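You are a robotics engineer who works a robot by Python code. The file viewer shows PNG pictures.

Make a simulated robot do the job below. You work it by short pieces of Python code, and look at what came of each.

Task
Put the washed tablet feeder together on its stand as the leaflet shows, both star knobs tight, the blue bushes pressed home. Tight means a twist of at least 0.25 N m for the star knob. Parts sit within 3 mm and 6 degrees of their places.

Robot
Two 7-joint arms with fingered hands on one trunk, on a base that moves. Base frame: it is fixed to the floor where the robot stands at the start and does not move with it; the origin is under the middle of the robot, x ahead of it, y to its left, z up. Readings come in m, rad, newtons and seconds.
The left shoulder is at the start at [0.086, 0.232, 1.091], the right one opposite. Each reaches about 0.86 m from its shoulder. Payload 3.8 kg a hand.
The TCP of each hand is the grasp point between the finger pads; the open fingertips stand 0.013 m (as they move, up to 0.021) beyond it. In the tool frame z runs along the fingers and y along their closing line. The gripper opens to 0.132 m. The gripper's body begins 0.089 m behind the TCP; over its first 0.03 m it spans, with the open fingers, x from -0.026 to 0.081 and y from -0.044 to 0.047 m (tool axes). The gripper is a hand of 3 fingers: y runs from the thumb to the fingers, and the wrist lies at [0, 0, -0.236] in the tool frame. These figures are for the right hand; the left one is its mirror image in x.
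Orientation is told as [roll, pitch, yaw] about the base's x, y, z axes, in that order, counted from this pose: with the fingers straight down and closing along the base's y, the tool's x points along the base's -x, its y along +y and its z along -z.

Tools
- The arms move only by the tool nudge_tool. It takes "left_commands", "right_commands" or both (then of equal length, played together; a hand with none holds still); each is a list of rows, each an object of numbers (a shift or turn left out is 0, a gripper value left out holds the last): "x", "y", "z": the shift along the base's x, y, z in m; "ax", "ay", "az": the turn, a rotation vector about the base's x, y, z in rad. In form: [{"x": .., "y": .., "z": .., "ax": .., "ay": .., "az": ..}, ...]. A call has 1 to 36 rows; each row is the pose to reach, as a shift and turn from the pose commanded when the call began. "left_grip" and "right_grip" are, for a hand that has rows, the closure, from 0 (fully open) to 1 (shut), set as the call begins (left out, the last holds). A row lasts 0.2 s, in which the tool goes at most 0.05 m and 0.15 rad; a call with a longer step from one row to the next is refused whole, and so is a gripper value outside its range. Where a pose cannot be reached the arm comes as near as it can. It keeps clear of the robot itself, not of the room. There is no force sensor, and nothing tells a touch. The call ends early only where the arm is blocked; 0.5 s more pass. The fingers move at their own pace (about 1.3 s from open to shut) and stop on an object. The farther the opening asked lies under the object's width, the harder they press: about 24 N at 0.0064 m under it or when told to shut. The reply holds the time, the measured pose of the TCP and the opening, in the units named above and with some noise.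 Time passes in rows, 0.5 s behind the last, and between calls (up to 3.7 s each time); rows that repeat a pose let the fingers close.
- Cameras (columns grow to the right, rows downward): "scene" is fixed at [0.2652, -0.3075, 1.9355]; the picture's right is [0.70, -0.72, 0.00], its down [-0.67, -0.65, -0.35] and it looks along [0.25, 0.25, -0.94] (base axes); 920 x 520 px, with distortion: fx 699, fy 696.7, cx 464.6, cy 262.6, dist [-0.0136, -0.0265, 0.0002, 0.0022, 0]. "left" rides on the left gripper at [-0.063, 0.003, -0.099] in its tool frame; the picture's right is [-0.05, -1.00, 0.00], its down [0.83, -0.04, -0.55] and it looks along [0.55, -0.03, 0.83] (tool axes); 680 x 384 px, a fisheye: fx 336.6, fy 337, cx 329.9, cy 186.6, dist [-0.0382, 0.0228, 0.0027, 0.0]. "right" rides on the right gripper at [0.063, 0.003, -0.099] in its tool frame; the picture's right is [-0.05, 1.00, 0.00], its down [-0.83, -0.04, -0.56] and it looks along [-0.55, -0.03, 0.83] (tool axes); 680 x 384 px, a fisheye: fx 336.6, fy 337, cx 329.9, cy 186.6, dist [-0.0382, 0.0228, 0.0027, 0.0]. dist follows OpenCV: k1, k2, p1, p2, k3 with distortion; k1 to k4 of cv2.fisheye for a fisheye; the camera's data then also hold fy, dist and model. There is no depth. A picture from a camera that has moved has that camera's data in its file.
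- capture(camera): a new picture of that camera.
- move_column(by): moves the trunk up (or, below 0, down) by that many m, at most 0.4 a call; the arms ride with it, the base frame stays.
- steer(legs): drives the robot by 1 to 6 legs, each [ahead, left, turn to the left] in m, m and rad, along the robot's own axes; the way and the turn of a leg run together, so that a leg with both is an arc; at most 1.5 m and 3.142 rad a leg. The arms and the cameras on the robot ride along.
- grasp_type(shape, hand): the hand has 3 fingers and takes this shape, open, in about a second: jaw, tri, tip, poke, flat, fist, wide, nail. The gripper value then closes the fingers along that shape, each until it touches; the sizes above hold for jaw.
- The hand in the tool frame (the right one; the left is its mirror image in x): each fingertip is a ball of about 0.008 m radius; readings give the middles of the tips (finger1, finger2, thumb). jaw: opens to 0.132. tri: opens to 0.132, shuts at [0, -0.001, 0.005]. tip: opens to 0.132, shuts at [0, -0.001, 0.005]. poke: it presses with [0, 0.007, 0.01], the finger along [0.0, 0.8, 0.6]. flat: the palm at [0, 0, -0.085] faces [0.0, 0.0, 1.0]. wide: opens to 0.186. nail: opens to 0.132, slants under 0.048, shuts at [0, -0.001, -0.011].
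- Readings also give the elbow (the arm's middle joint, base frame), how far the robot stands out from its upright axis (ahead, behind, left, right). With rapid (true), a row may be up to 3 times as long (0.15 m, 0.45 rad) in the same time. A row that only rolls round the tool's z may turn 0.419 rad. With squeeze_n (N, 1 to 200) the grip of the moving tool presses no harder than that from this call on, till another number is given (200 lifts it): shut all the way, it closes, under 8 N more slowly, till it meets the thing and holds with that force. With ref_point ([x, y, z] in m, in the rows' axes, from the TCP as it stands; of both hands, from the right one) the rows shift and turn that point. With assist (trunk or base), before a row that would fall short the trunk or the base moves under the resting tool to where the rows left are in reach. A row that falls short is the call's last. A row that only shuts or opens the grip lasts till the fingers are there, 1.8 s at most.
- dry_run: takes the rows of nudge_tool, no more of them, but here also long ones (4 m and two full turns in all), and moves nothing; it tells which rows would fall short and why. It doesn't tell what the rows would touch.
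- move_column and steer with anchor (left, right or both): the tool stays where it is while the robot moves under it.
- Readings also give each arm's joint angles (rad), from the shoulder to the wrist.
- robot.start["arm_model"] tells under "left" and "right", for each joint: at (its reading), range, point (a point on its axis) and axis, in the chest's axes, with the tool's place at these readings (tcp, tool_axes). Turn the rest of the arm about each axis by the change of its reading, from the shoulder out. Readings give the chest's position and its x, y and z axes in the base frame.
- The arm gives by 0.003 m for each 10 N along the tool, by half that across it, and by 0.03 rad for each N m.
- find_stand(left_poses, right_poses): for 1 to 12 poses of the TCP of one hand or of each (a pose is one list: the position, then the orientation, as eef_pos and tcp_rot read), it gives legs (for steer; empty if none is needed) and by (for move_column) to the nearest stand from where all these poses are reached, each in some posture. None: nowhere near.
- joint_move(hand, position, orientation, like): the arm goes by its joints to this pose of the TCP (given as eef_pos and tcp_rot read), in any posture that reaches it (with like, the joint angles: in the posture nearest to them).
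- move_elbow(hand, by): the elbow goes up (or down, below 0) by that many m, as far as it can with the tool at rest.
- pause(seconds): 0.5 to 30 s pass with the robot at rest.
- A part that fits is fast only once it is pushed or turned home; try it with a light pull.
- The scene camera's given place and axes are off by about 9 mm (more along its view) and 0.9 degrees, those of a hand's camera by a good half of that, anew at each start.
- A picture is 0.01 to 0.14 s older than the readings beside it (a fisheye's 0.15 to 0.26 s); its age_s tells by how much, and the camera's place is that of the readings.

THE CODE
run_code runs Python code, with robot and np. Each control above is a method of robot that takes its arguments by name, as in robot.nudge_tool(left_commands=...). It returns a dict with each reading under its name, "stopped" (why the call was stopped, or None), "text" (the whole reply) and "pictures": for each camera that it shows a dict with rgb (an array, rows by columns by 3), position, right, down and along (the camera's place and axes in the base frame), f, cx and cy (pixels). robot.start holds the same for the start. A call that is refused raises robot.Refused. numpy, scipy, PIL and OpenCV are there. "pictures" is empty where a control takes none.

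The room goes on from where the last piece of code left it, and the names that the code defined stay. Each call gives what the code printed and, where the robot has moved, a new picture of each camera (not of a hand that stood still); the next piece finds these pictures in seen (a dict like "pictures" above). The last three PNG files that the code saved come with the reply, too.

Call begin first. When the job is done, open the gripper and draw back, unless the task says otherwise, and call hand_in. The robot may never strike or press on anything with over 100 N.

Request:
begin()

```text
The code runs in /workdir/runs/start0.
time: 0.0
left_eef_pos: [0.3605, 0.0926, 1.169]
left_tcp_rot: [-0.003, 0.0, 0.002]
left_finger_gap: 0.1322
left_shape: jaw
left_fingertips: [[-0.0122, 0.0745, 0.0053], [0.012, 0.0747, 0.0057], [-0.0009, -0.0746, 0.0033]]
left_joint angles: [2.496, 1.023, -1.007, 1.763, -0.883, 2.011, -0.019]
left_elbow: [0.3309, 0.352, 1.2607]
right_eef_pos: [0.3319, -0.1659, 1.0739]
right_tcp_rot: [-0.001, 0.001, 0.0]
right_finger_gap: 0.1323
right_shape: jaw
right_fingertips: [[0.0121, 0.0735, 0.0052], [-0.0124, 0.074, 0.005], [-0.0008, -0.0751, 0.0043]]
right_joint angles: [2.049, 1.199, -0.66, 2.176, 2.211, -2.011, 0.089]
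right_elbow: [0.3326, -0.4275, 1.1677]
trunk travel left (down, up): [-0.375, 0.107]
robot x, y, heading: [0.0014, 0.0021, -0.005]
stands out: [0.447, 0.28, 0.424, 0.504]
chest position: [0.0415, -0.0003, 1.0756]
chest axes: [[0.8929, 0.0, -0.4503], [0.0, 1.0, 0.0], [0.4503, 0.0, 0.8929]]
at 0 s; pictures: scene, right, left
```

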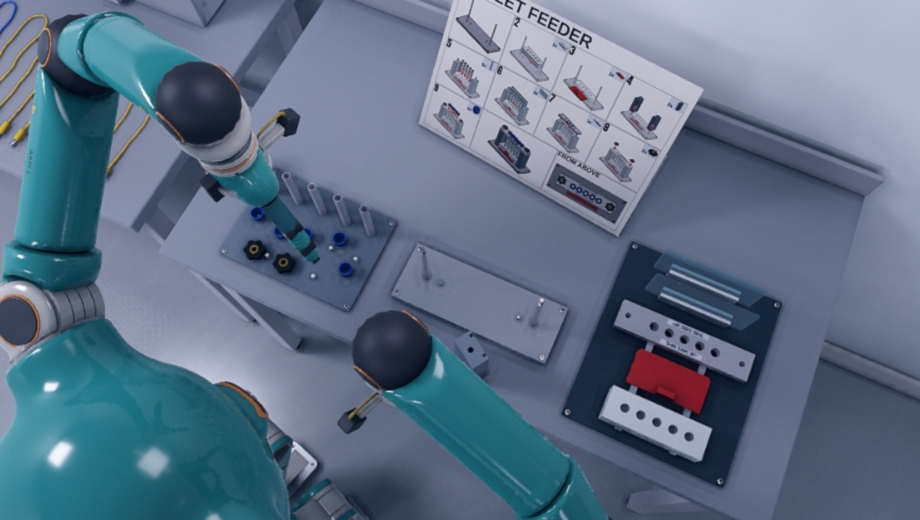

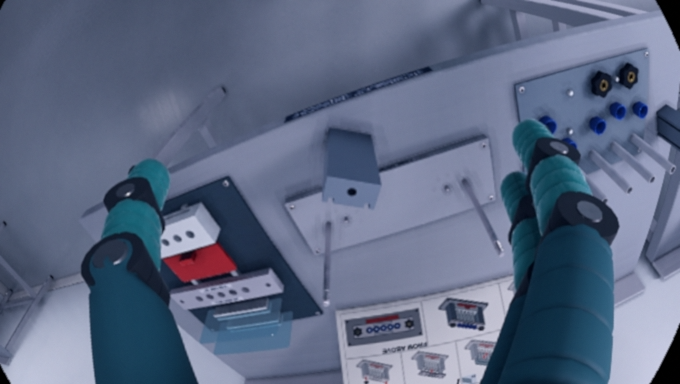

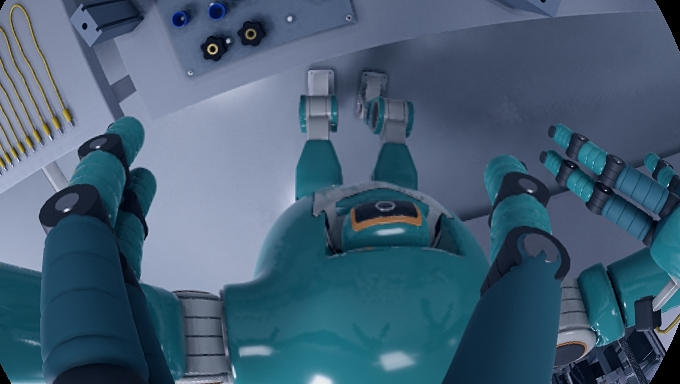

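```python
import cv2, json, os
from PIL import Image
print(robot.start.keys())
for k,v in robot.start.items():
    if k not in ('pictures','text'): print(k, v)
for k,p in robot.start['pictures'].items():
    print(k, {a:(b if a!='rgb' else b.shape) for a,b in p.items()})
p=robot.start['pictures']['scene']['rgb']
Image.fromarray(p[0:250,410:710]).resize((1200,1000),Image.LANCZOS).save('a.png')
Image.fromarray(p[220:500,540:800]).resize((1040,1120),Image.LANCZOS).save('b.png')
Image.fromarray(p[150:400,200:590]).resize((1560,1000),Image.LANCZOS).save('c.png')
print(os.getcwd())
```

```text
dict_keys(['stopped', 'text', 'time', 'left_eef_pos', 'left_tcp_rot', 'left_finger_gap', 'left_shape', 'left_fingertips', 'left_joint angles', 'left_elbow', 'right_eef_pos', 'right_tcp_rot', 'right_finger_gap', 'right_shape', 'right_fingertips', 'right_joint angles', 'right_elbow', 'trunk travel left (down, up)', 'robot x, y, heading', 'stands out', 'chest position', 'chest axes', 'pictures', 'arm_model'])
stopped None
time 0.0
left_eef_pos [0.3605, 0.0926, 1.169]
left_tcp_rot [-0.003, 0.0, 0.002]
left_finger_gap 0.1322
left_shape jaw
left_fingertips [[-0.0122, 0.0745, 0.0053], [0.012, 0.0747, 0.0057], [-0.0009, -0.0746, 0.0033]]
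left_joint angles [2.496, 1.023, -1.007, 1.763, -0.883, 2.011, -0.019]
left_elbow [0.3309, 0.352, 1.2607]
right_eef_pos [0.3319, -0.1659, 1.0739]
right_tcp_rot [-0.001, 0.001, 0.0]
right_finger_gap 0.1323
right_shape jaw
right_fingertips [[0.0121, 0.0735, 0.0052], [-0.0124, 0.074, 0.005], [-0.0008, -0.0751, 0.0043]]
right_joint angles [2.049, 1.199, -0.66, 2.176, 2.211, -2.011, 0.089]
right_elbow [0.3326, -0.4275, 1.1677]
trunk travel left (down, up) [-0.375, 0.107]
robot x, y, heading [0.0014, 0.0021, -0.005]
stands out [0.447, 0.28, 0.424, 0.504]
chest position [0.0415, -0.0003, 1.0756]
chest axes [[0.8929, 0.0, -0.4503], [0.0, 1.0, 0.0], [0.4503, 0.0, 0.8929]]
arm_model {'left': {'at': [2.49617, 1.02206, -1.00705, 1.76348, -0.88331, 2.00992, -0.0192], 'range': [[-1.15192, 2.96706], [-0.40143, 2.56563], [-2.56563, 2.56563], [0.03491, 2.51327], [-2.86234, 2.86234], [-2.00713, 2.00713], [-3.00197, 3.00197]], 'point': [[0.02, 0.1739, 0.0], [0.0323, 0.2321, 0.0351], [0.0759, 0.276, 0.1093], [0.1751, 0.3539, 0.2988], [0.171, 0.2762, 0.3612], [0.1355, 0.0932, 0.4399], [0.1603, 0.0931, 0.3908]], 'axis': [[0.0, -0.9553, -0.2955], [-0.7988, -0.1778, 0.5747], [-0.4515, -0.4542, -0.768], [0.8877, -0.3162, -0.3348], [0.1755, 0.9045, -0.3888], [0.8924, 0.0207, 0.4508], [-0.4509, 0.0011, 0.8926]], 'slides': [False, False, False, False, False, False, False], 'tcp': [0.2421, 0.0929, 0.229], 'tool_axes': [[-0.8926, -0.0015, -0.4509], [-0.0008, 1.0, -0.0017], [0.4509, -0.0011, -0.8926]]}, 'right': {'at': [2.04884, 1.19956, -0.66026, 2.17712, 2.21116, -2.00992, 0.08849], 'range': [[-1.15192, 2.96706], [-0.40143, 2.56563], [-2.56563, 2.56563], [0.03491, 2.51327], [-2.86234, 2.86234], [-2.00713, 2.00713], [-3.00197, 3.00197]], 'point': [[0.02, -0.1739, 0.0], [0.0381, -0.2341, 0.0284], [0.0915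, -0.2983, 0.0773], [0.218, -0.4292, 0.2139], [0.2075, -0.3488, 0.2719], [0.1543, -0.1663, 0.3414], [0.179, -0.1663, 0.2923]], 'axis': [[0.0, -0.9553, 0.2955], [0.46, -0.2624, -0.8483], [0.5522, -0.6636, 0.5047], [-0.8313, -0.3925, 0.3936], [-0.2628, 0.9015, 0.3438], [0.8894, 0.0882, 0.4485], [0.4503, 0.0001, -0.8929]], 'slides': [False, False, False, False, False, False, False], 'tcp': [0.2607, -0.1663, 0.1304], 'tool_axes': [[-0.8929, 0.0001, -0.4503], [0.0, 1.0, 0.0002], [0.4503, 0.0001, -0.8929]]}}
scene {'position': array([ 0.2652, -0.3075,  1.9355]), 'right': array([ 0.697, -0.717,  0.   ]), 'down': array([-0.6713, -0.6525, -0.3516]), 'along': array([ 0.2521,  0.2451, -0.9362]), 'f': 699.0, 'cx': 464.6, 'cy': 262.6, 'fy': 696.7, 'dist': array([-0.0136, -0.0265,  0.0002,  0.0022,  0.    ]), 'model': 'radial', 'age_s': 0.109, 'rgb': (520, 920, 3)}
right {'position': array([ 0.27  , -0.1632,  1.1723]), 'right': array([ 5.220e-02,  9.986e-01, -7.000e-04]), 'down': array([ 0.8302, -0.0431,  0.5557]), 'along': array([ 0.555 , -0.0296, -0.8314]), 'f': 336.6, 'cx': 329.9, 'cy': 186.6, 'fy': 337.0, 'dist': array([-0.0382,  0.0228,  0.0027,  0.    ]), 'model': 'fisheye', 'age_s': 0.188, 'rgb': (384, 680, 3)}
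left {'position': array([0.4231, 0.095 , 1.2671]), 'right': array([ 0.0532, -0.9986,  0.0011]), 'down': array([-0.8314, -0.0437,  0.5539]), 'along': array([-0.5531, -0.0303, -0.8326]), 'f': 336.6, 'cx': 329.9, 'cy': 186.6, 'fy': 337.0, 'dist': array([-0.0382,  0.0228,  0.0027,  0.    ]), 'model': 'fisheye', 'age_s': 0.195, 'rgb': (384, 680, 3)}
/workdir/runs/start0
at 0 s; pictures: a.png, b.png, c.png
```

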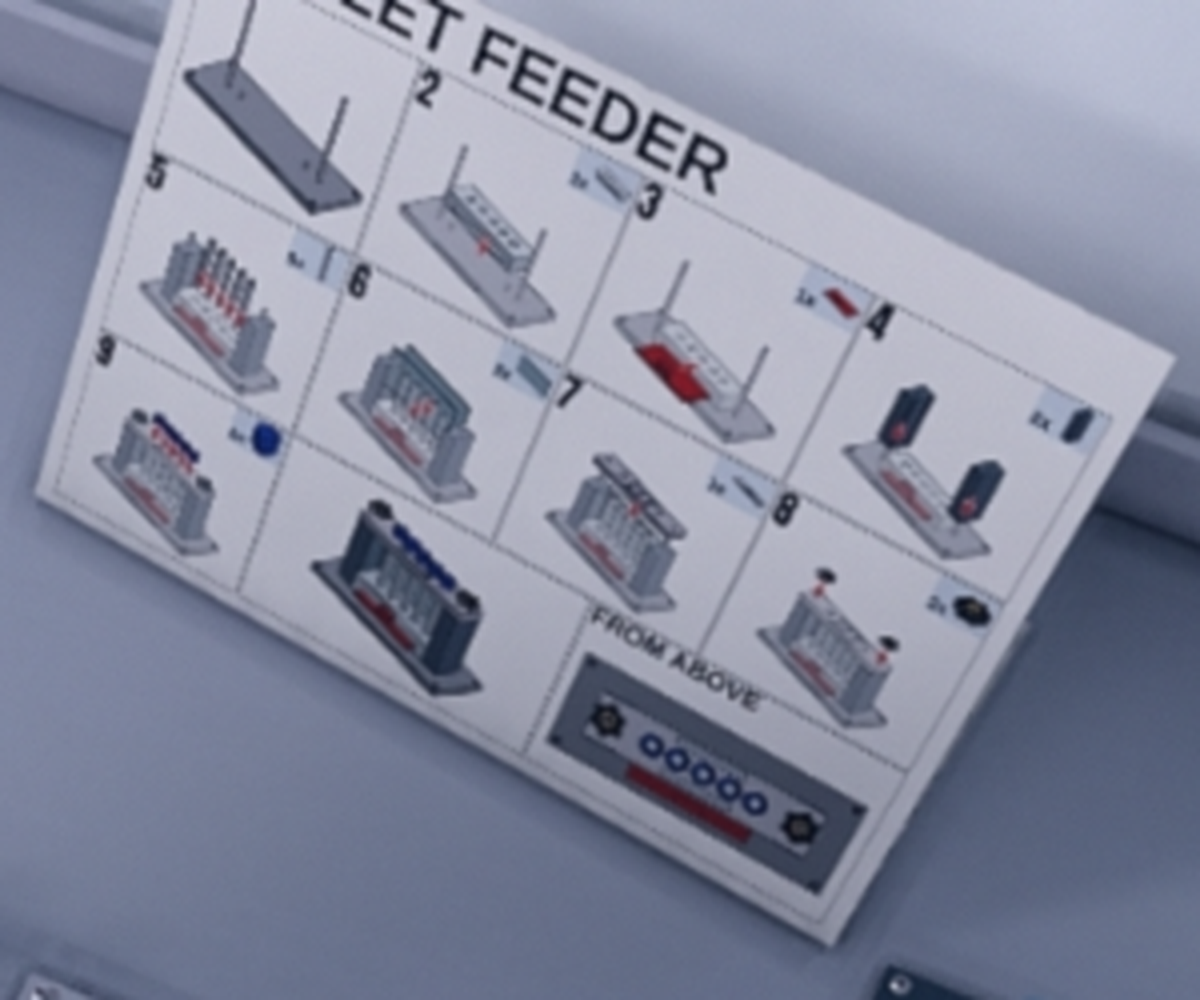

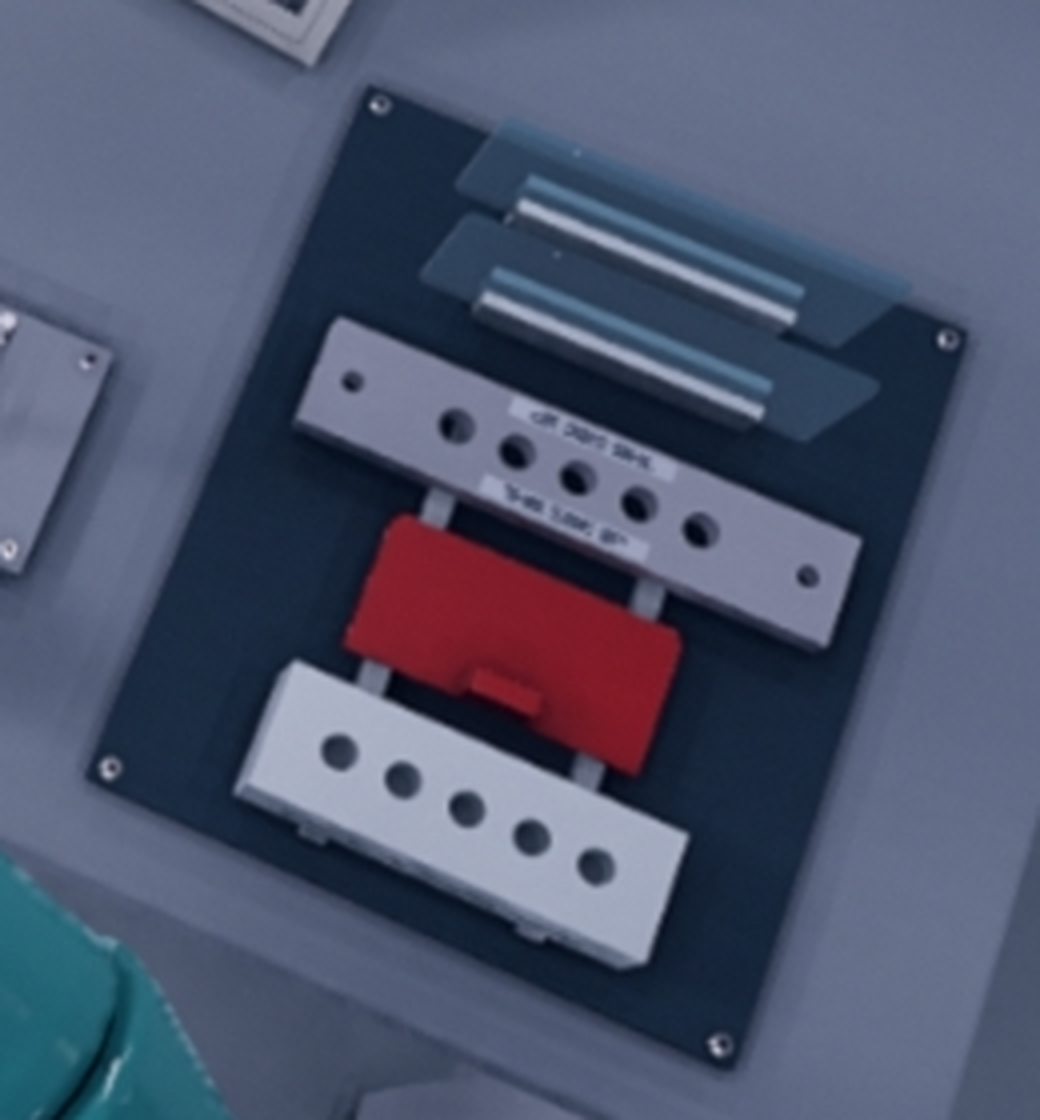

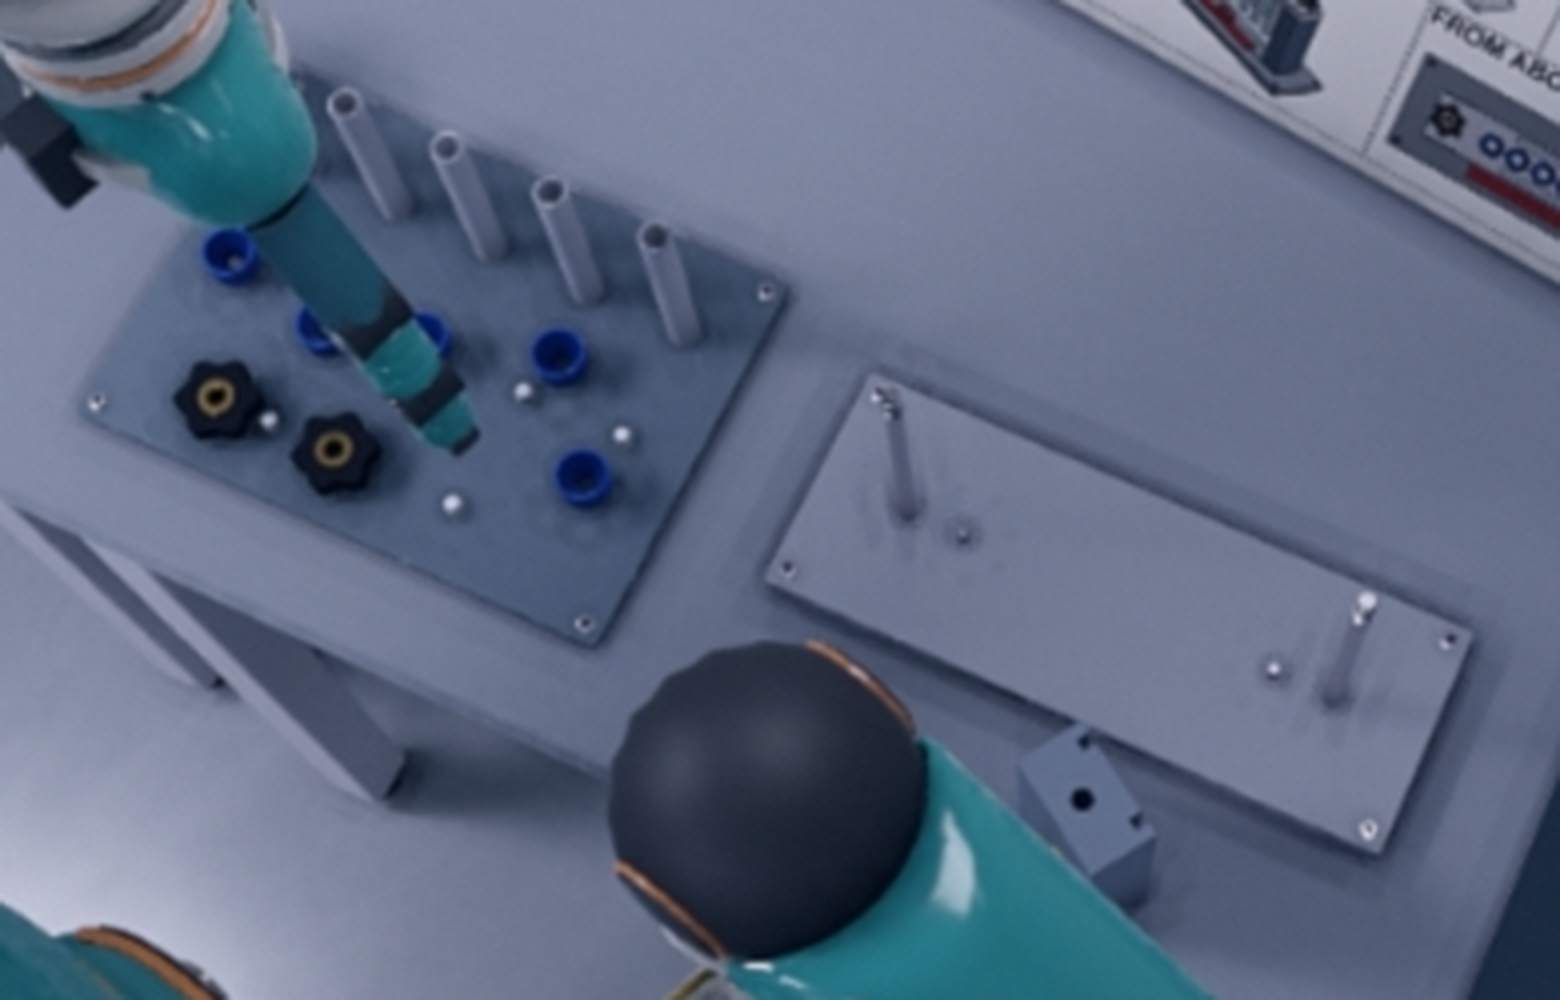

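```python
lib = r'''
import cv2, numpy as np, pickle
from PIL import Image, ImageDraw
from scipy.spatial.transform import Rotation as Rot
from scipy.optimize import least_squares
np.set_printoptions(precision=4, suppress=True, linewidth=150)
R0=np.diag([-1.,1.,-1.])
def rpy2R(r): return Rot.from_euler('xyz',r).as_matrix()@R0
def R2rpy(R): return Rot.from_matrix(R@R0.T).as_euler('xyz')
def Rz(a): return Rot.from_rotvec([0,0,a]).as_matrix()
def Rx(a): return Rot.from_rotvec([a,0,0]).as_matrix()
def Ry(a): return Rot.from_rotvec([0,a,0]).as_matrix()
def RV(v): return Rot.from_rotvec(v).as_matrix()
def camK(p): return np.array([[p['f'],0,p['cx']],[0,p['fy'],p['cy']],[0,0,1.]])
def camR(p):
    M=np.array([p['right'],p['down'],p['along']]).T
    U,S,Vt=np.linalg.svd(M); return U@Vt
def pix2cam(p,uv):
    uv=np.array(uv,float).reshape(-1,2)
    if p['model']=='fisheye':
        x=(uv[:,0]-p['cx'])/p['f']; y=(uv[:,1]-p['cy'])/p['fy']
        rd=np.hypot(x,y); k=p['dist']; th=rd.copy()
        for i in range(20):
            th=rd/(1+k[0]*th**2+k[1]*th**4+k[2]*th**6+k[3]*th**8)
        s=np.sin(th)/np.maximum(rd,1e-9)
        d=np.c_[x*s,y*s,np.cos(th)]
    else:
        n=cv2.undistortPoints(uv.reshape(-1,1,2),camK(p),np.array(p['dist'])).reshape(-1,2)
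        d=np.c_[n,np.ones(len(n))]
    return d/np.linalg.norm(d,axis=1,keepdims=True)
def cam2pix(p,c):
    c=np.array(c,float).reshape(-1,3)
    if p['model']=='fisheye':
        r=np.hypot(c[:,0],c[:,1]); th=np.arctan2(r,c[:,2]); k=p['dist']
        rd=th*(1+k[0]*th**2+k[1]*th**4+k[2]*th**6+k[3]*th**8)
        s=rd/np.maximum(r,1e-12)
        return np.c_[p['cx']+p['f']*c[:,0]*s,p['cy']+p['fy']*c[:,1]*s]
    x=c[:,0]/c[:,2]; y=c[:,1]/c[:,2]; k=p['dist']; r2=x*x+y*y
    f=1+k[0]*r2+k[1]*r2*r2+k[4]*r2**3
    xd=x*f+2*k[2]*x*y+k[3]*(r2+2*x*x); yd=y*f+k[2]*(r2+2*y*y)+2*k[3]*x*y
    return np.c_[p['cx']+p['f']*xd,p['cy']+p['fy']*yd]
def rays(p,uv): return pix2cam(p,uv)@camR(p).T
def proj(p,P):
    P=np.array(P,float).reshape(-1,3)
    return cam2pix(p,(P-p['position'])@camR(p))
def onz(p,uv,z):
    d=rays(p,uv); o=np.array(p['position']); t=(z-o[2])/d[:,2]
    return o+d*t[:,None]
def tri(obs):
    A=np.zeros((3,3)); b=np.zeros(3)
    for p,uv in obs:
        d=rays(p,uv)[0]; M=np.eye(3)-np.outer(d,d); A+=M; b+=M@np.array(p['position'])
    P=np.linalg.solve(A,b)
    return P,[float(np.round(np.linalg.norm(proj(p,P)[0]-np.array(uv)),2)) for p,uv in obs]
def zoom(p,box,s,name,gamma=1.0,grid=True,marks=None):
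    im=p['rgb'] if isinstance(p,dict) else p
    x0,y0,x1,y1=box
    c=im[y0:y1,x0:x1].astype(float)
    c=(255*(c/255)**gamma).astype(np.uint8)
    c=cv2.resize(c,None,fx=s,fy=s,interpolation=cv2.INTER_CUBIC)
    I=Image.fromarray(c); D=ImageDraw.Draw(I)
    if grid:
        st=10 if s>=5 else (20 if s>=2.5 else 50)
        for x in range((x0//st+1)*st,x1,st):
            X=(x-x0+.5)*s; D.line([X,0,X,8],fill=(255,255,0)); D.text((X+2,8),str(x),fill=(255,255,0))
        for y in range((y0//st+1)*st,y1,st):
            Y=(y-y0+.5)*s; D.line([0,Y,8,Y],fill=(255,255,0)); D.text((10,Y-5),str(y),fill=(255,255,0))
    if marks is not None:
        for u,v in np.array(marks).reshape(-1,2):
            X=(u-x0+.5)*s; Y=(v-y0+.5)*s; D.ellipse([X-1.5,Y-1.5,X+1.5,Y+1.5],fill=(0,255,0))
    if name: I.save(name)
    return I
def planeview(p,O,ex,ey,w,h,res):
    # O: top-left corner, ex: right, ey: down
    nx=int(w/res); ny=int(h/res)
    gx,gy=np.meshgrid(np.arange(nx)*res,np.arange(ny)*res)
    P=np.array(O)+gx.reshape(-1,1)*np.array(ex)+gy.reshape(-1,1)*np.array(ey)
    uv=proj(p,P).astype(np.float32)
    return cv2.remap(p['rgb'],uv[:,0].reshape(ny,nx),uv[:,1].reshape(ny,nx),cv2.INTER_CUBIC)
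'''
open('lib1.py','w').write(lib); exec(lib)
S0=robot.start['pictures']
zoom(S0['right'],(260,100,520,320),5,'a.png')
zoom(S0['right'],(490,30,680,220),6,'b.png')
zoom(S0['left'],(40,0,380,130),4,'c.png')
# stand's corner screws
sc=[(421,248),(397,292),(542,357),(562,310)]
for a,b in [((397,292),(484,144)),((542,357),(291,206)),((346.2,305.7),(521.5,90)),((224.3,250.3),(646,53))]:
    print(tri([(S0['scene'],a),(S0['right'],b)]))
```

```text
(array([0.4511, 0.0268, 0.8163]), [2.3, 2.89])
(array([ 0.532, -0.224,  0.825]), [2.7, 3.3])
(array([0.3773, 0.0743, 0.8072]), [2.56, 3.15])
(array([0.2963, 0.3022, 0.8107]), [1.68, 1.82])
at 0 s; pictures: a.png, b.png, c.png
```

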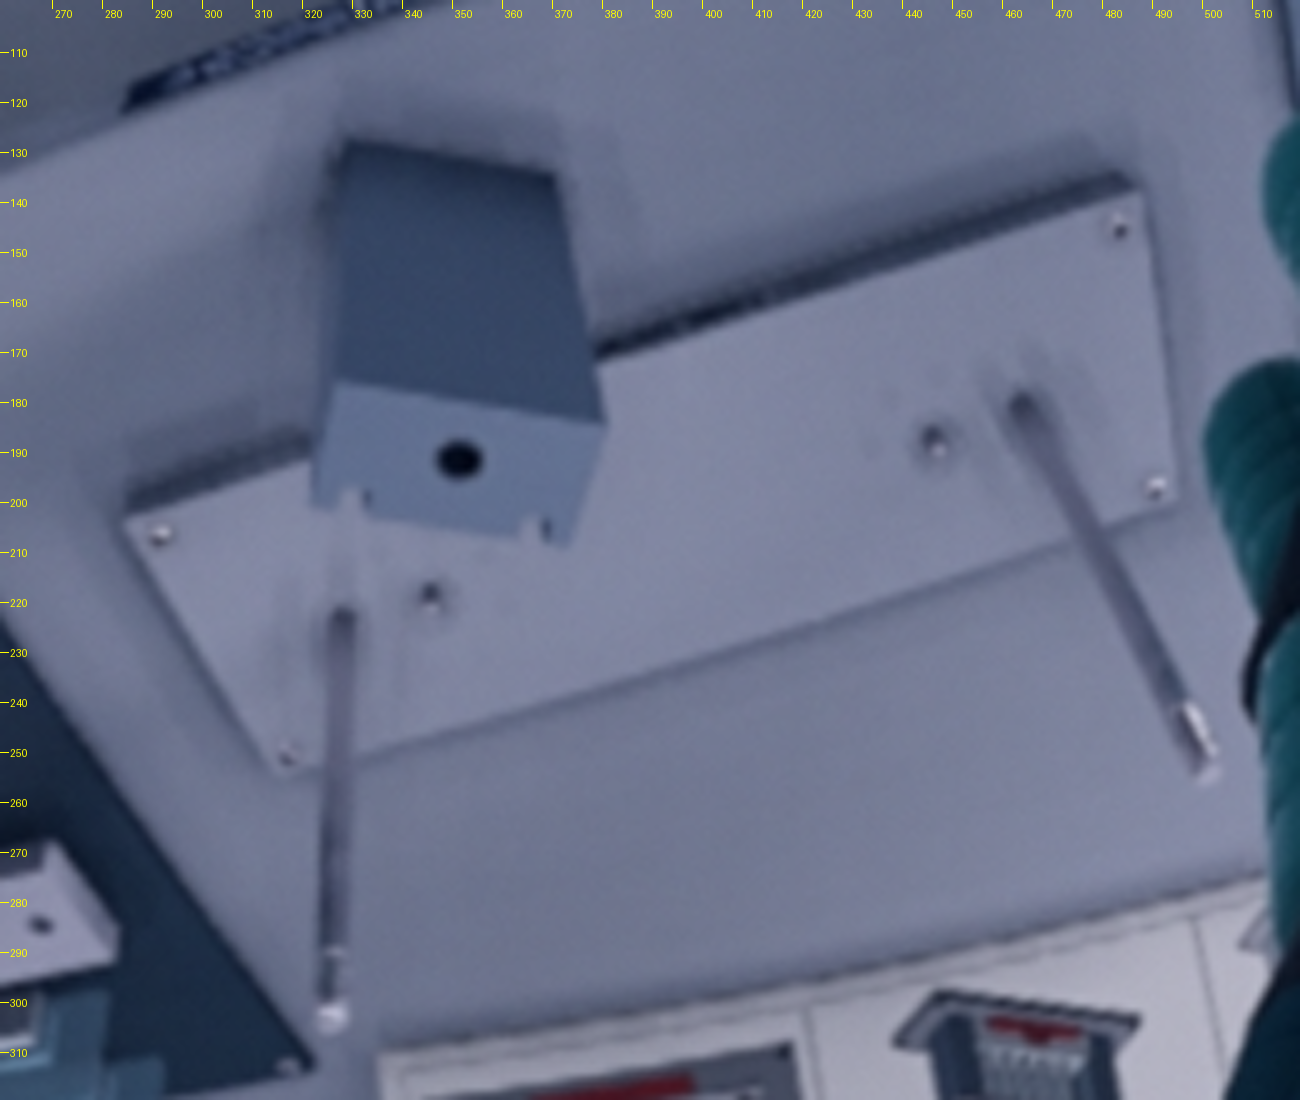

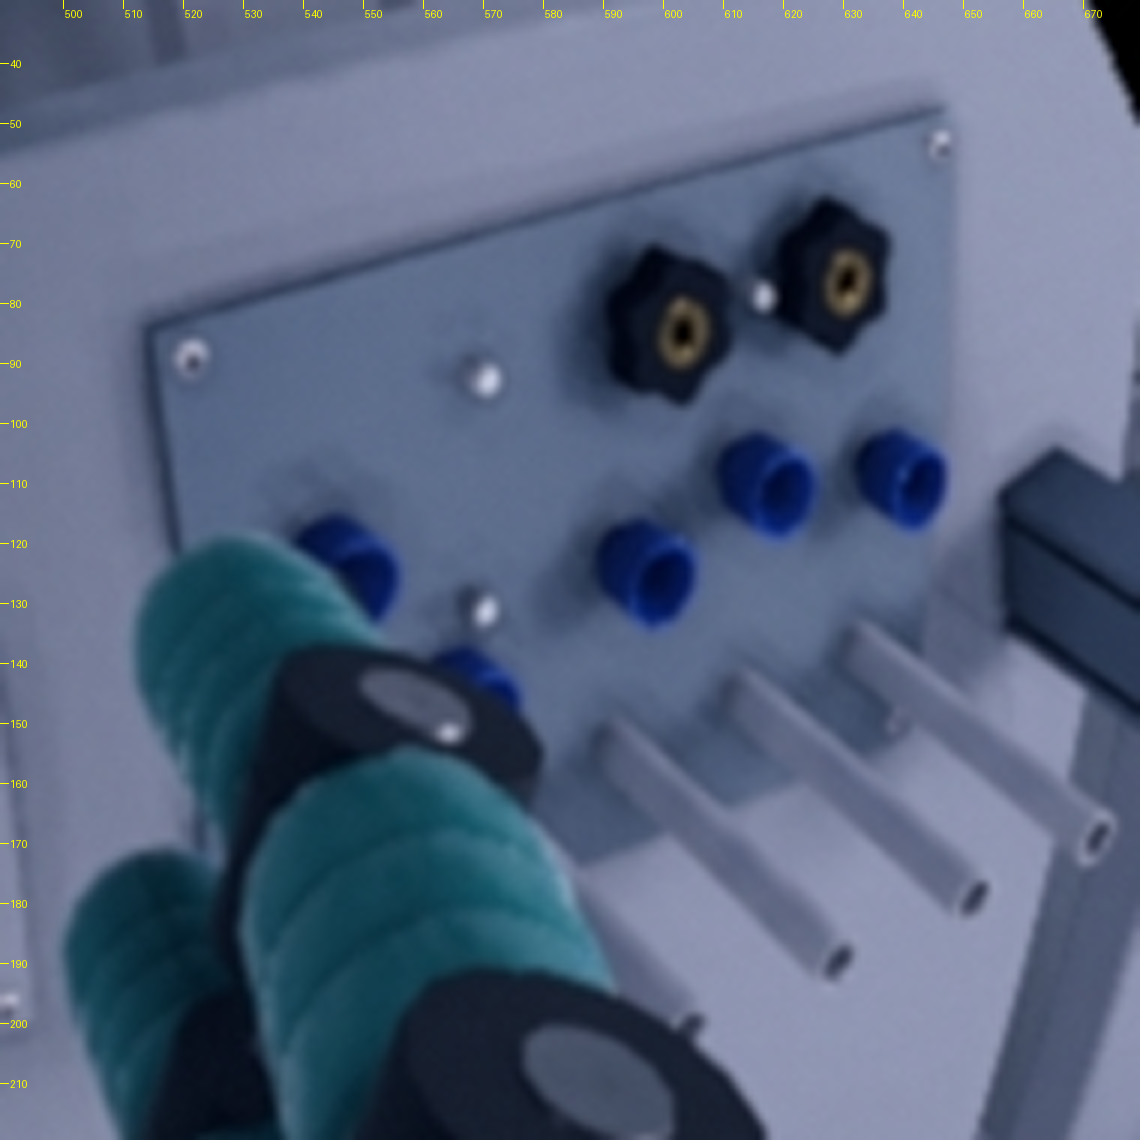

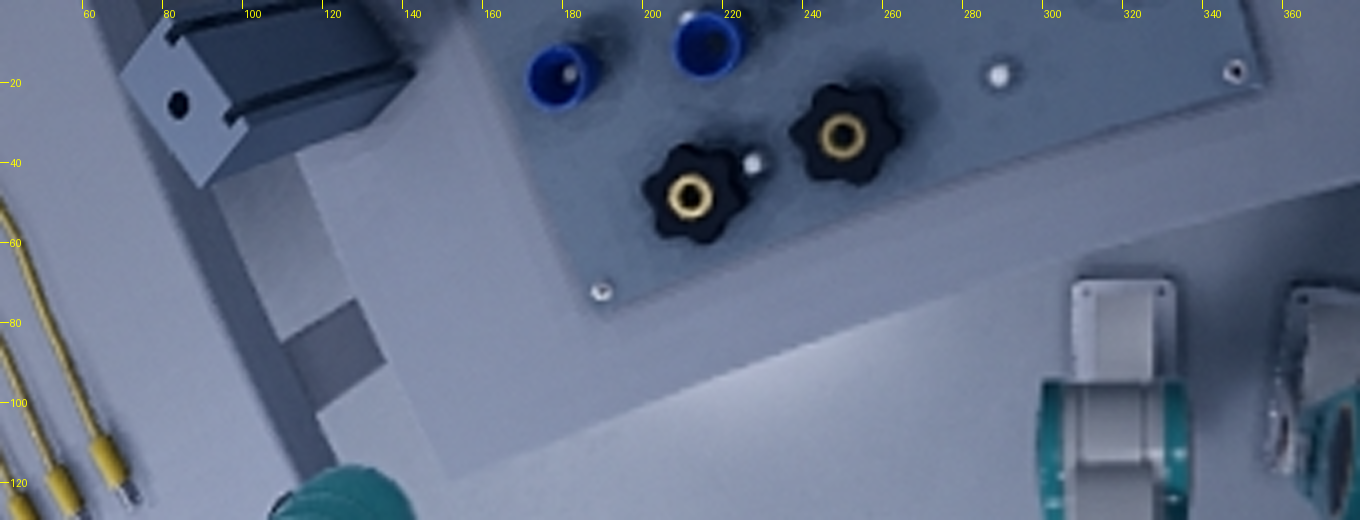

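```python
sc=S0['scene']
for n,uv in dict(leafBL=(419,123),leafBR=(619,236),tFL=(159,250),tBR=(862,195),tFR=(775,519),tBL=(325,0),st1=(421,248),st2=(397,292),st3=(542,357),st4=(562,310),trR1=(635,246),trR2=(777,305),trR3=(720,481),trR4=(568,412)).items():
    print(n,onz(sc,uv,0.81)[0])
im=planeview(sc,[1.2,0.6,0.81],[0,-1,0],[-1,0,0],1.4,1.1,0.001)
Image.fromarray(im).save('a.png')
zoom(S0['right'],(270,55,450,135),7,'b.png',gamma=0.6)
lib2=r'''
LAST={}
PICS=[]
def upd(r):
    LAST.update({k:v for k,v in r.items() if k!='pictures'})
    if r.get('stopped'): print('STOPPED:',r['stopped'])
    return r
def pose(h): return np.array(LAST[h+'_eef_pos']), rpy2R(LAST[h+'_tcp_rot'])
def st(h=None):
    for k in ([h] if h else ['left','right']):
        print(k,'pos',LAST[k+'_eef_pos'],'rot',LAST[k+'_tcp_rot'],'gap',LAST[k+'_finger_gap'],'q',LAST[k+'_joint angles'],'elb',LAST[k+'_elbow'])
    print('  t',LAST['time'],'base',LAST['robot x, y, heading'],'chest',LAST['chest position'])
def mkrows(dp,rv,step=0.04,rstep=0.12,n=None):
    dp=np.array(dp,float); rv=np.array(rv,float)
    if n is None: n=max(1,int(np.ceil(np.linalg.norm(dp)/step-1e-9)),int(np.ceil(np.linalg.norm(rv)/rstep-1e-9)))
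    return [dict(zip(['x','y','z','ax','ay','az'],[float(v) for v in np.r_[dp,rv]*(i+1)/n])) for i in range(n)]
def rel(h,dp=(0,0,0),rv=(0,0,0),step=0.04,rstep=0.12,grip=None,hold=0,**kw):
    rows=mkrows(dp,rv,step,rstep)
    if len(rows)+hold>36:
        k=int(np.ceil((len(rows)+hold)/30))
        for i in range(k):
            r=rel(h,np.array(dp)/k,np.array(rv)/k,step,rstep,grip,hold if i==k-1 else 0,**kw)
            if r.get('stopped'): break
        return r
    rows+= [rows[-1]]*hold
    a={h+'_commands':rows}
    if grip is not None: a[h+'_grip']=float(grip)
    a.update(kw)
    return upd(robot.nudge_tool(**a))
def delta(h,P=None,R=None):
    p,Rc=pose(h)
    dp=np.zeros(3) if P is None else np.array(P)-p
    rv=np.zeros(3) if R is None else Rot.from_matrix(R@Rc.T).as_rotvec()
    return dp,rv
def go(h,P=None,R=None,**kw):
    dp,rv=delta(h,P,R)
    return rel(h,dp,rv,**kw)
def dry(h,P=None,R=None):
    dp,rv=delta(h,P,R)
    r=robot.dry_run(**{h+'_commands':mkrows(dp,rv,n=10)})
    return r['text']
def cap(c):
    r=robot.capture(camera=c); upd(r)
    p=r['pictures'][c]; p=dict(p); p['cam']=c
    if c!='scene':
        p['tcp']=np.array(LAST[c+'_eef_pos']); p['R']=rpy2R(LAST[c+'_tcp_rot']); p['tips']=LAST[c+'_fingertips']; p['q']=LAST[c+'_joint angles']
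    p['base']=LAST['robot x, y, heading']; p['id']=len(PICS)
    PICS.append(p); return p
'''
open('lib2.py','w').write(lib2); exec(lib2)
upd(robot.start)
r=robot.capture(camera='right'); print(r.keys()); print(r['text'])
```

```text
leafBL [0.7088 0.2423 0.81  ]
leafBR [ 0.7916 -0.1712  0.81  ]
tFL [0.2139 0.3856 0.81  ]
tBR [ 1.158  -0.4329  0.81  ]
tFR [ 0.5971 -0.641   0.81  ]
tBL [0.7784 0.5843 0.81  ]
st1 [0.535  0.0603 0.81  ]
st2 [0.4502 0.0321 0.81  ]
st3 [ 0.5378 -0.219   0.81  ]
st4 [ 0.621  -0.1893  0.81  ]
trR1 [ 0.7964 -0.2032  0.81  ]
trR2 [ 0.8799 -0.4432  0.81  ]
trR3 [ 0.5836 -0.5467  0.81  ]
trR4 [ 0.5001 -0.3085  0.81  ]
dict_keys(['stopped', 'text', 'taken', 'pictures'])
taken
at 0 s; pictures: a.png, b.png
```

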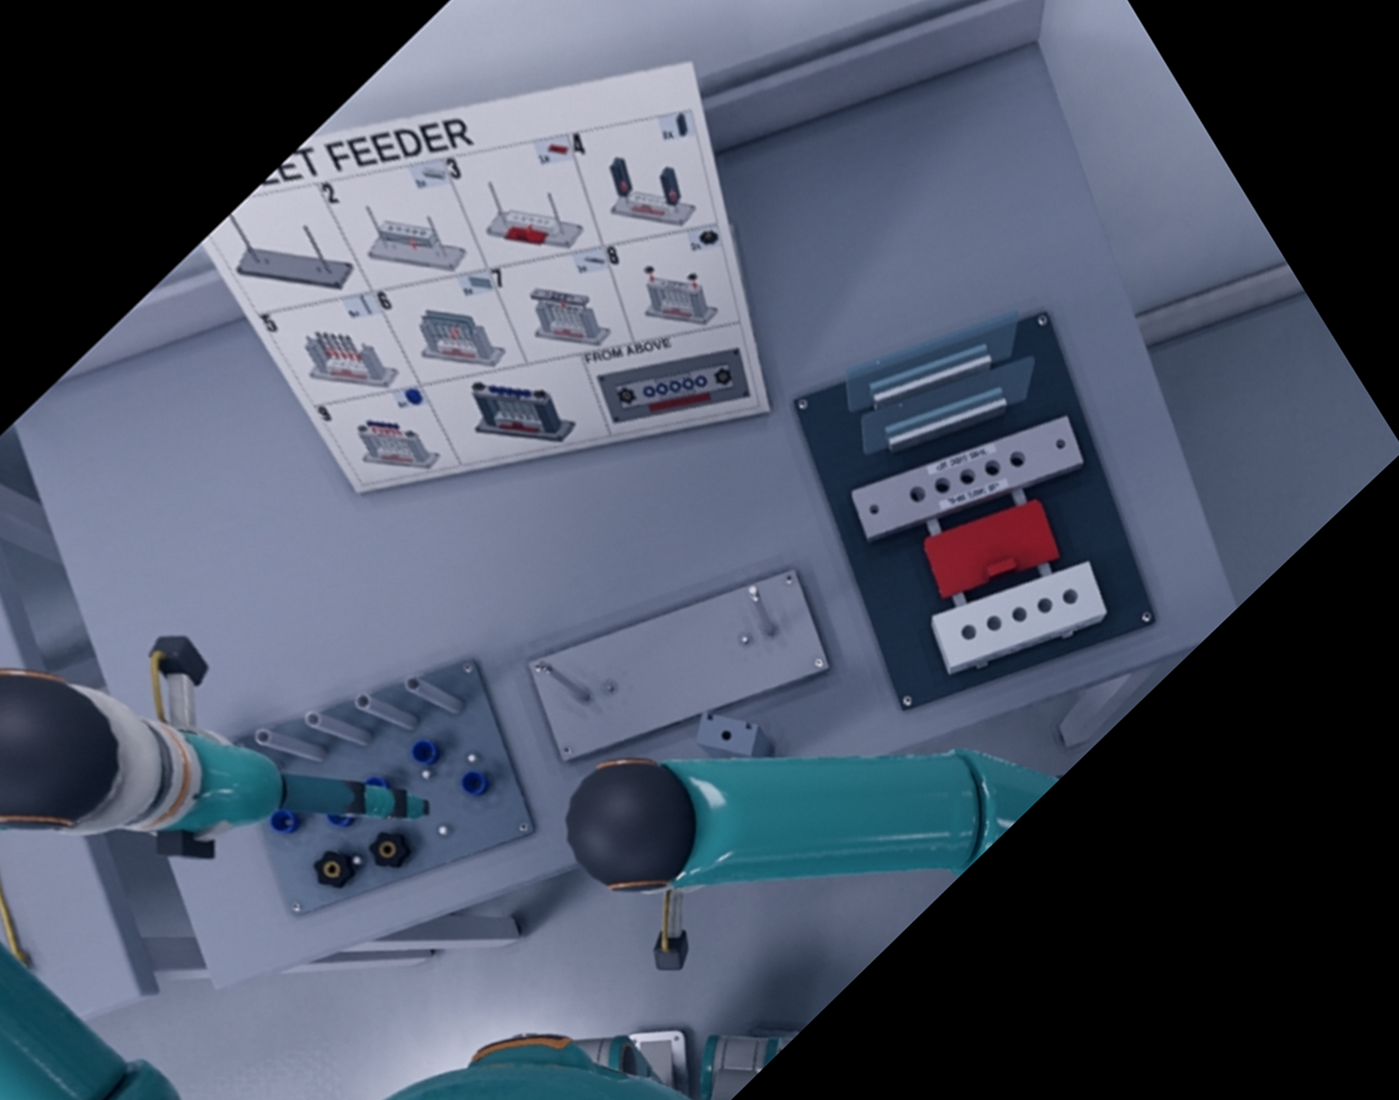

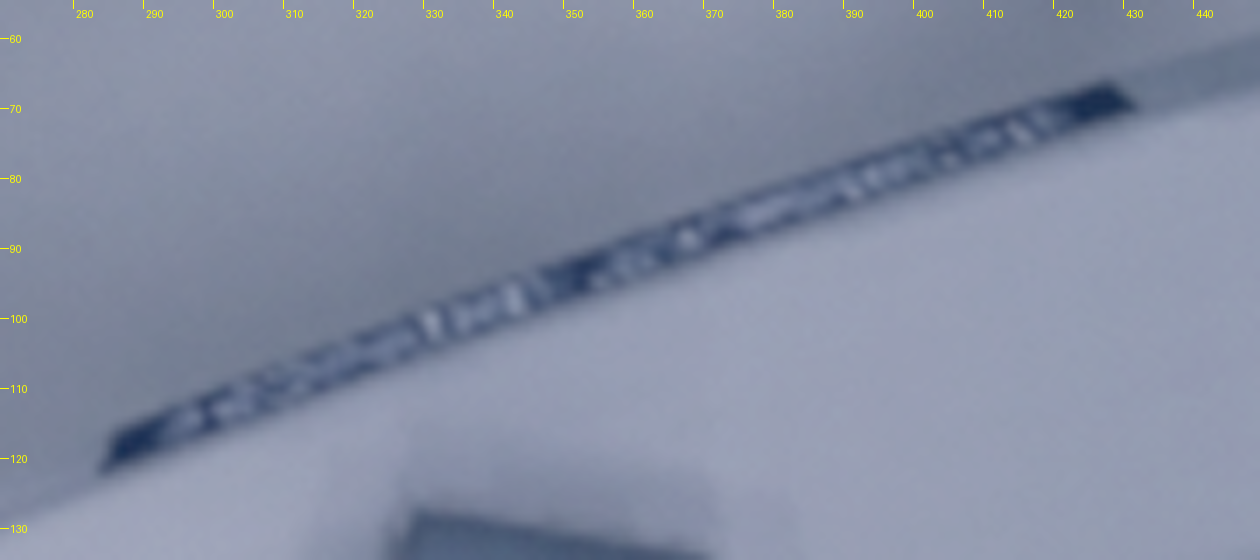

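```python
zoom(S0['left'],(0,0,680,384),2,'a.png',gamma=0.7)
zoom(S0['right'],(0,0,680,384),2,'b.png',gamma=0.7)
im1=planeview(S0['left'],[1.0,1.0,0.0],[0,-1,0],[-1,0,0],2.5,2.0,0.004)
im2=planeview(S0['right'],[1.0,1.0,0.0],[0,-1,0],[-1,0,0],2.5,2.0,0.004)
Image.fromarray(np.hstack([im1,im2])).save('c.png')
```

```text
at 0 s; pictures: a.png, b.png, c.png
```

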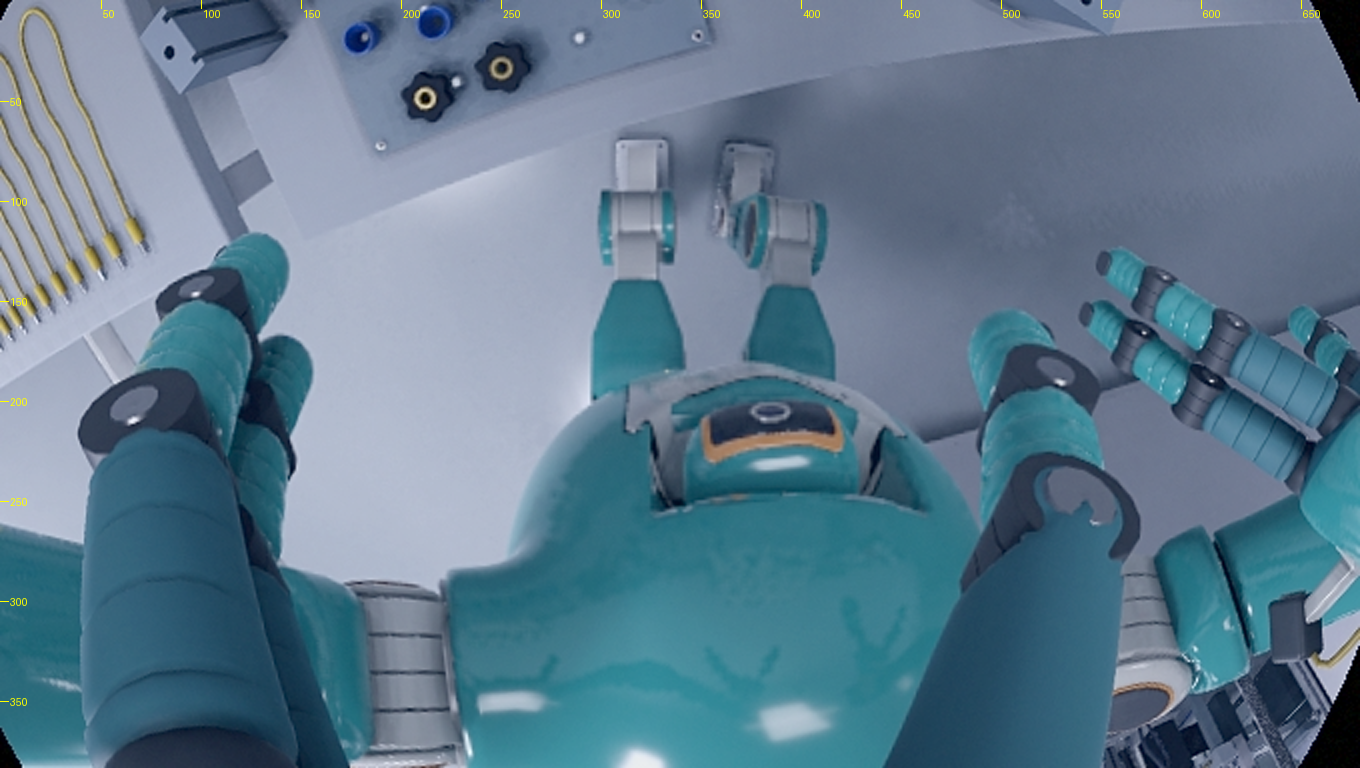

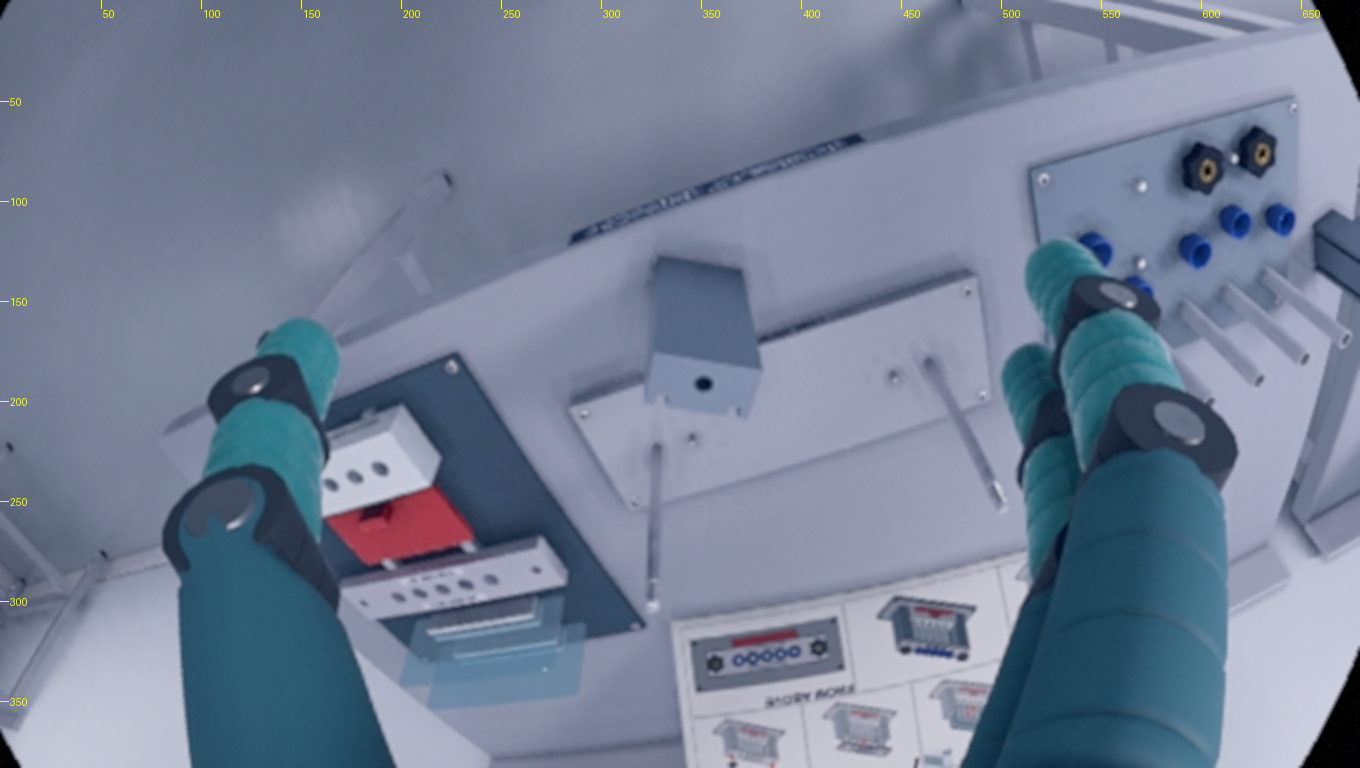

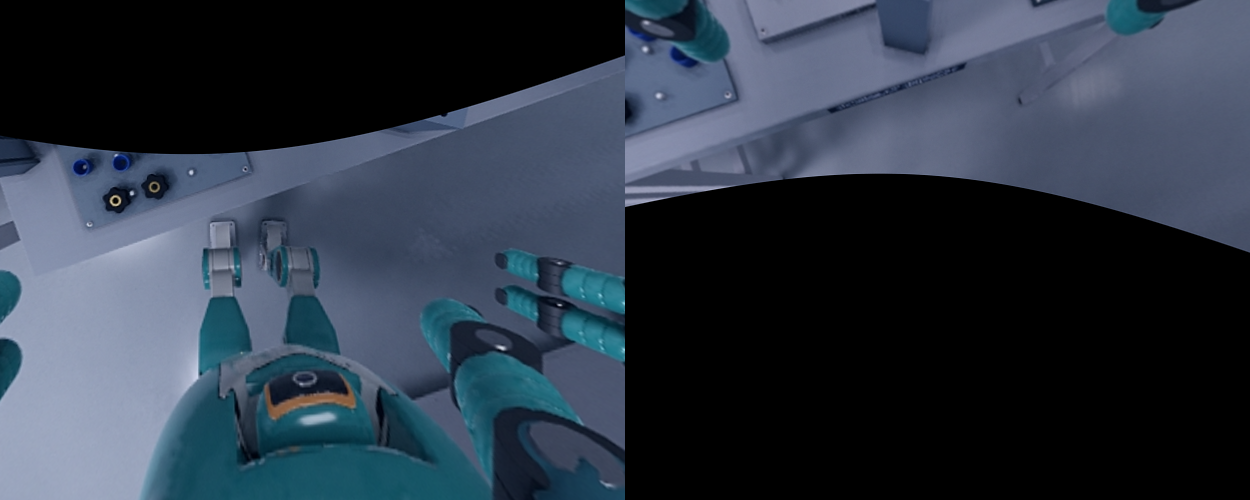

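```python
r=upd(robot.steer(legs=[[0.095,-0.23,0],[0,0,0.34]])); print(r['text'])
```

```text
time: 3.9
left_eef_pos: [0.4059, -0.0194, 1.1704]
left_tcp_rot: [-0.002, 0.001, 0.347]
left_finger_gap: 0.1322
left_shape: jaw
left_fingertips: [[-0.0122, 0.0745, 0.0053], [0.012, 0.0747, 0.0057], [-0.0009, -0.0746, 0.0033]]
left_joint angles: [2.496, 1.023, -1.007, 1.763, -0.883, 2.009, -0.019]
left_elbow: [0.2933, 0.2134, 1.2617]
right_eef_pos: [0.4658, -0.2737, 1.0733]
right_tcp_rot: [0.001, -0.001, 0.344]
right_finger_gap: 0.1323
right_shape: jaw
right_fingertips: [[0.0121, 0.0735, 0.0052], [-0.0124, 0.074, 0.005], [-0.0008, -0.0751, 0.0043]]
right_joint angles: [2.049, 1.199, -0.66, 2.176, 2.211, -2.011, 0.089]
right_elbow: [0.5534, -0.5205, 1.1666]
trunk travel left (down, up): [-0.375, 0.107]
robot x, y, heading: [0.0989, -0.2306, 0.339]
stands out: [0.447, 0.28, 0.424, 0.504]
chest position: [0.1355, -0.2147, 1.0739]
chest axes: [[0.8408, 0.3006, -0.4503], [-0.3365, 0.9417, 0.0002], [0.4241, 0.1514, 0.8929]]
at 4 s; pictures: scene, right, left
```

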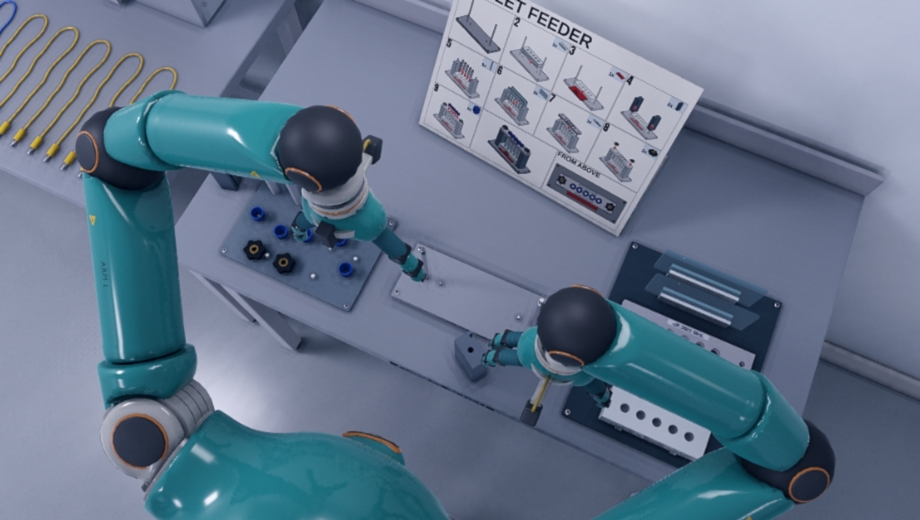

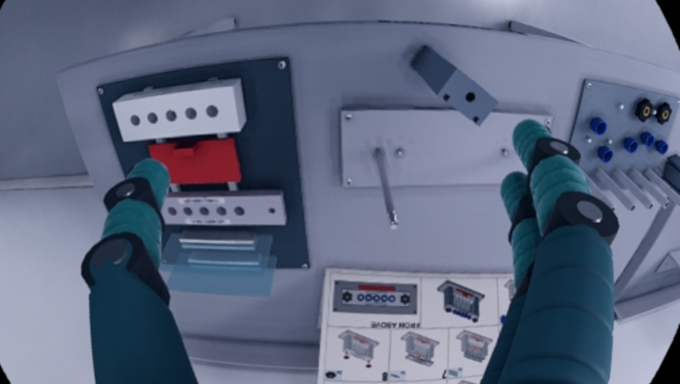

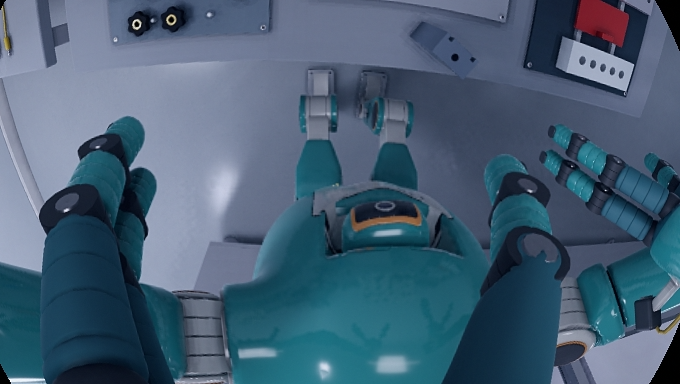

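```python
lib3=r'''
TH=0.339
RB=Rz(TH)
def W(*b):
    b=np.array(b[0] if len(b)==1 else b,float); return b@RB.T
def B(w): return np.array(w,float)@RB
def RT(yaw=0,pitch=0,roll=0):
    # tool orientation: yaw about z first (in bench frame), then tilt about bench y (pitch), bench x (roll)
    return RB@Rx(roll)@Ry(pitch)@Rz(yaw)@R0
def bst(h):
    p,R=pose(h); print(h,'B',B(p),'rpy',R2rpy(RB.T@R),'gap',LAST[h+'_finger_gap'],'q',LAST[h+'_joint angles'],'elb',B(LAST[h+'_elbow']),'t',LAST['time'])
def flip(p): return p['rgb'][::-1,::-1]
'''
open('lib3.py','w').write(lib3); exec(lib3)
o=B(sc['position']); d=B(rays(sc,(704,89))[0]); t=(-0.425-o[1])/d[1]; print(o+d*t)
print(B(onz(sc,[(419,123),(619,236)],0.81)))
bst('left');bst('right')
print(dry('right',W(0.68,-0.28,1.06),RT(0,-0.25)))
```

```text
[ 0.6266 -0.425   1.3339]
[[ 0.749  -0.0072  0.81  ]
 [ 0.6896 -0.4247  0.81  ]]
left B [ 0.3763 -0.1533  1.1704] rpy [-0.002  0.001  0.008] gap 0.1322 q [2.496, 1.023, -1.007, 1.763, -0.883, 2.009, -0.019] elb [0.3476 0.1037 1.2617] t 3.9
right B [ 0.3483 -0.413   1.0733] rpy [ 0.001 -0.001  0.005] gap 0.1323 q [2.049, 1.199, -0.66, 2.176, 2.211, -2.011, 0.089] elb [ 0.3488 -0.6749  1.1666] t 3.9
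every row is in reach
right fingertips at the last pose, as now bent (base frame): [[0.7, 0.03, 1.052], [0.722, 0.037, 1.058], [0.76, -0.107, 1.056]]
at 4 s; pictures: scene
```

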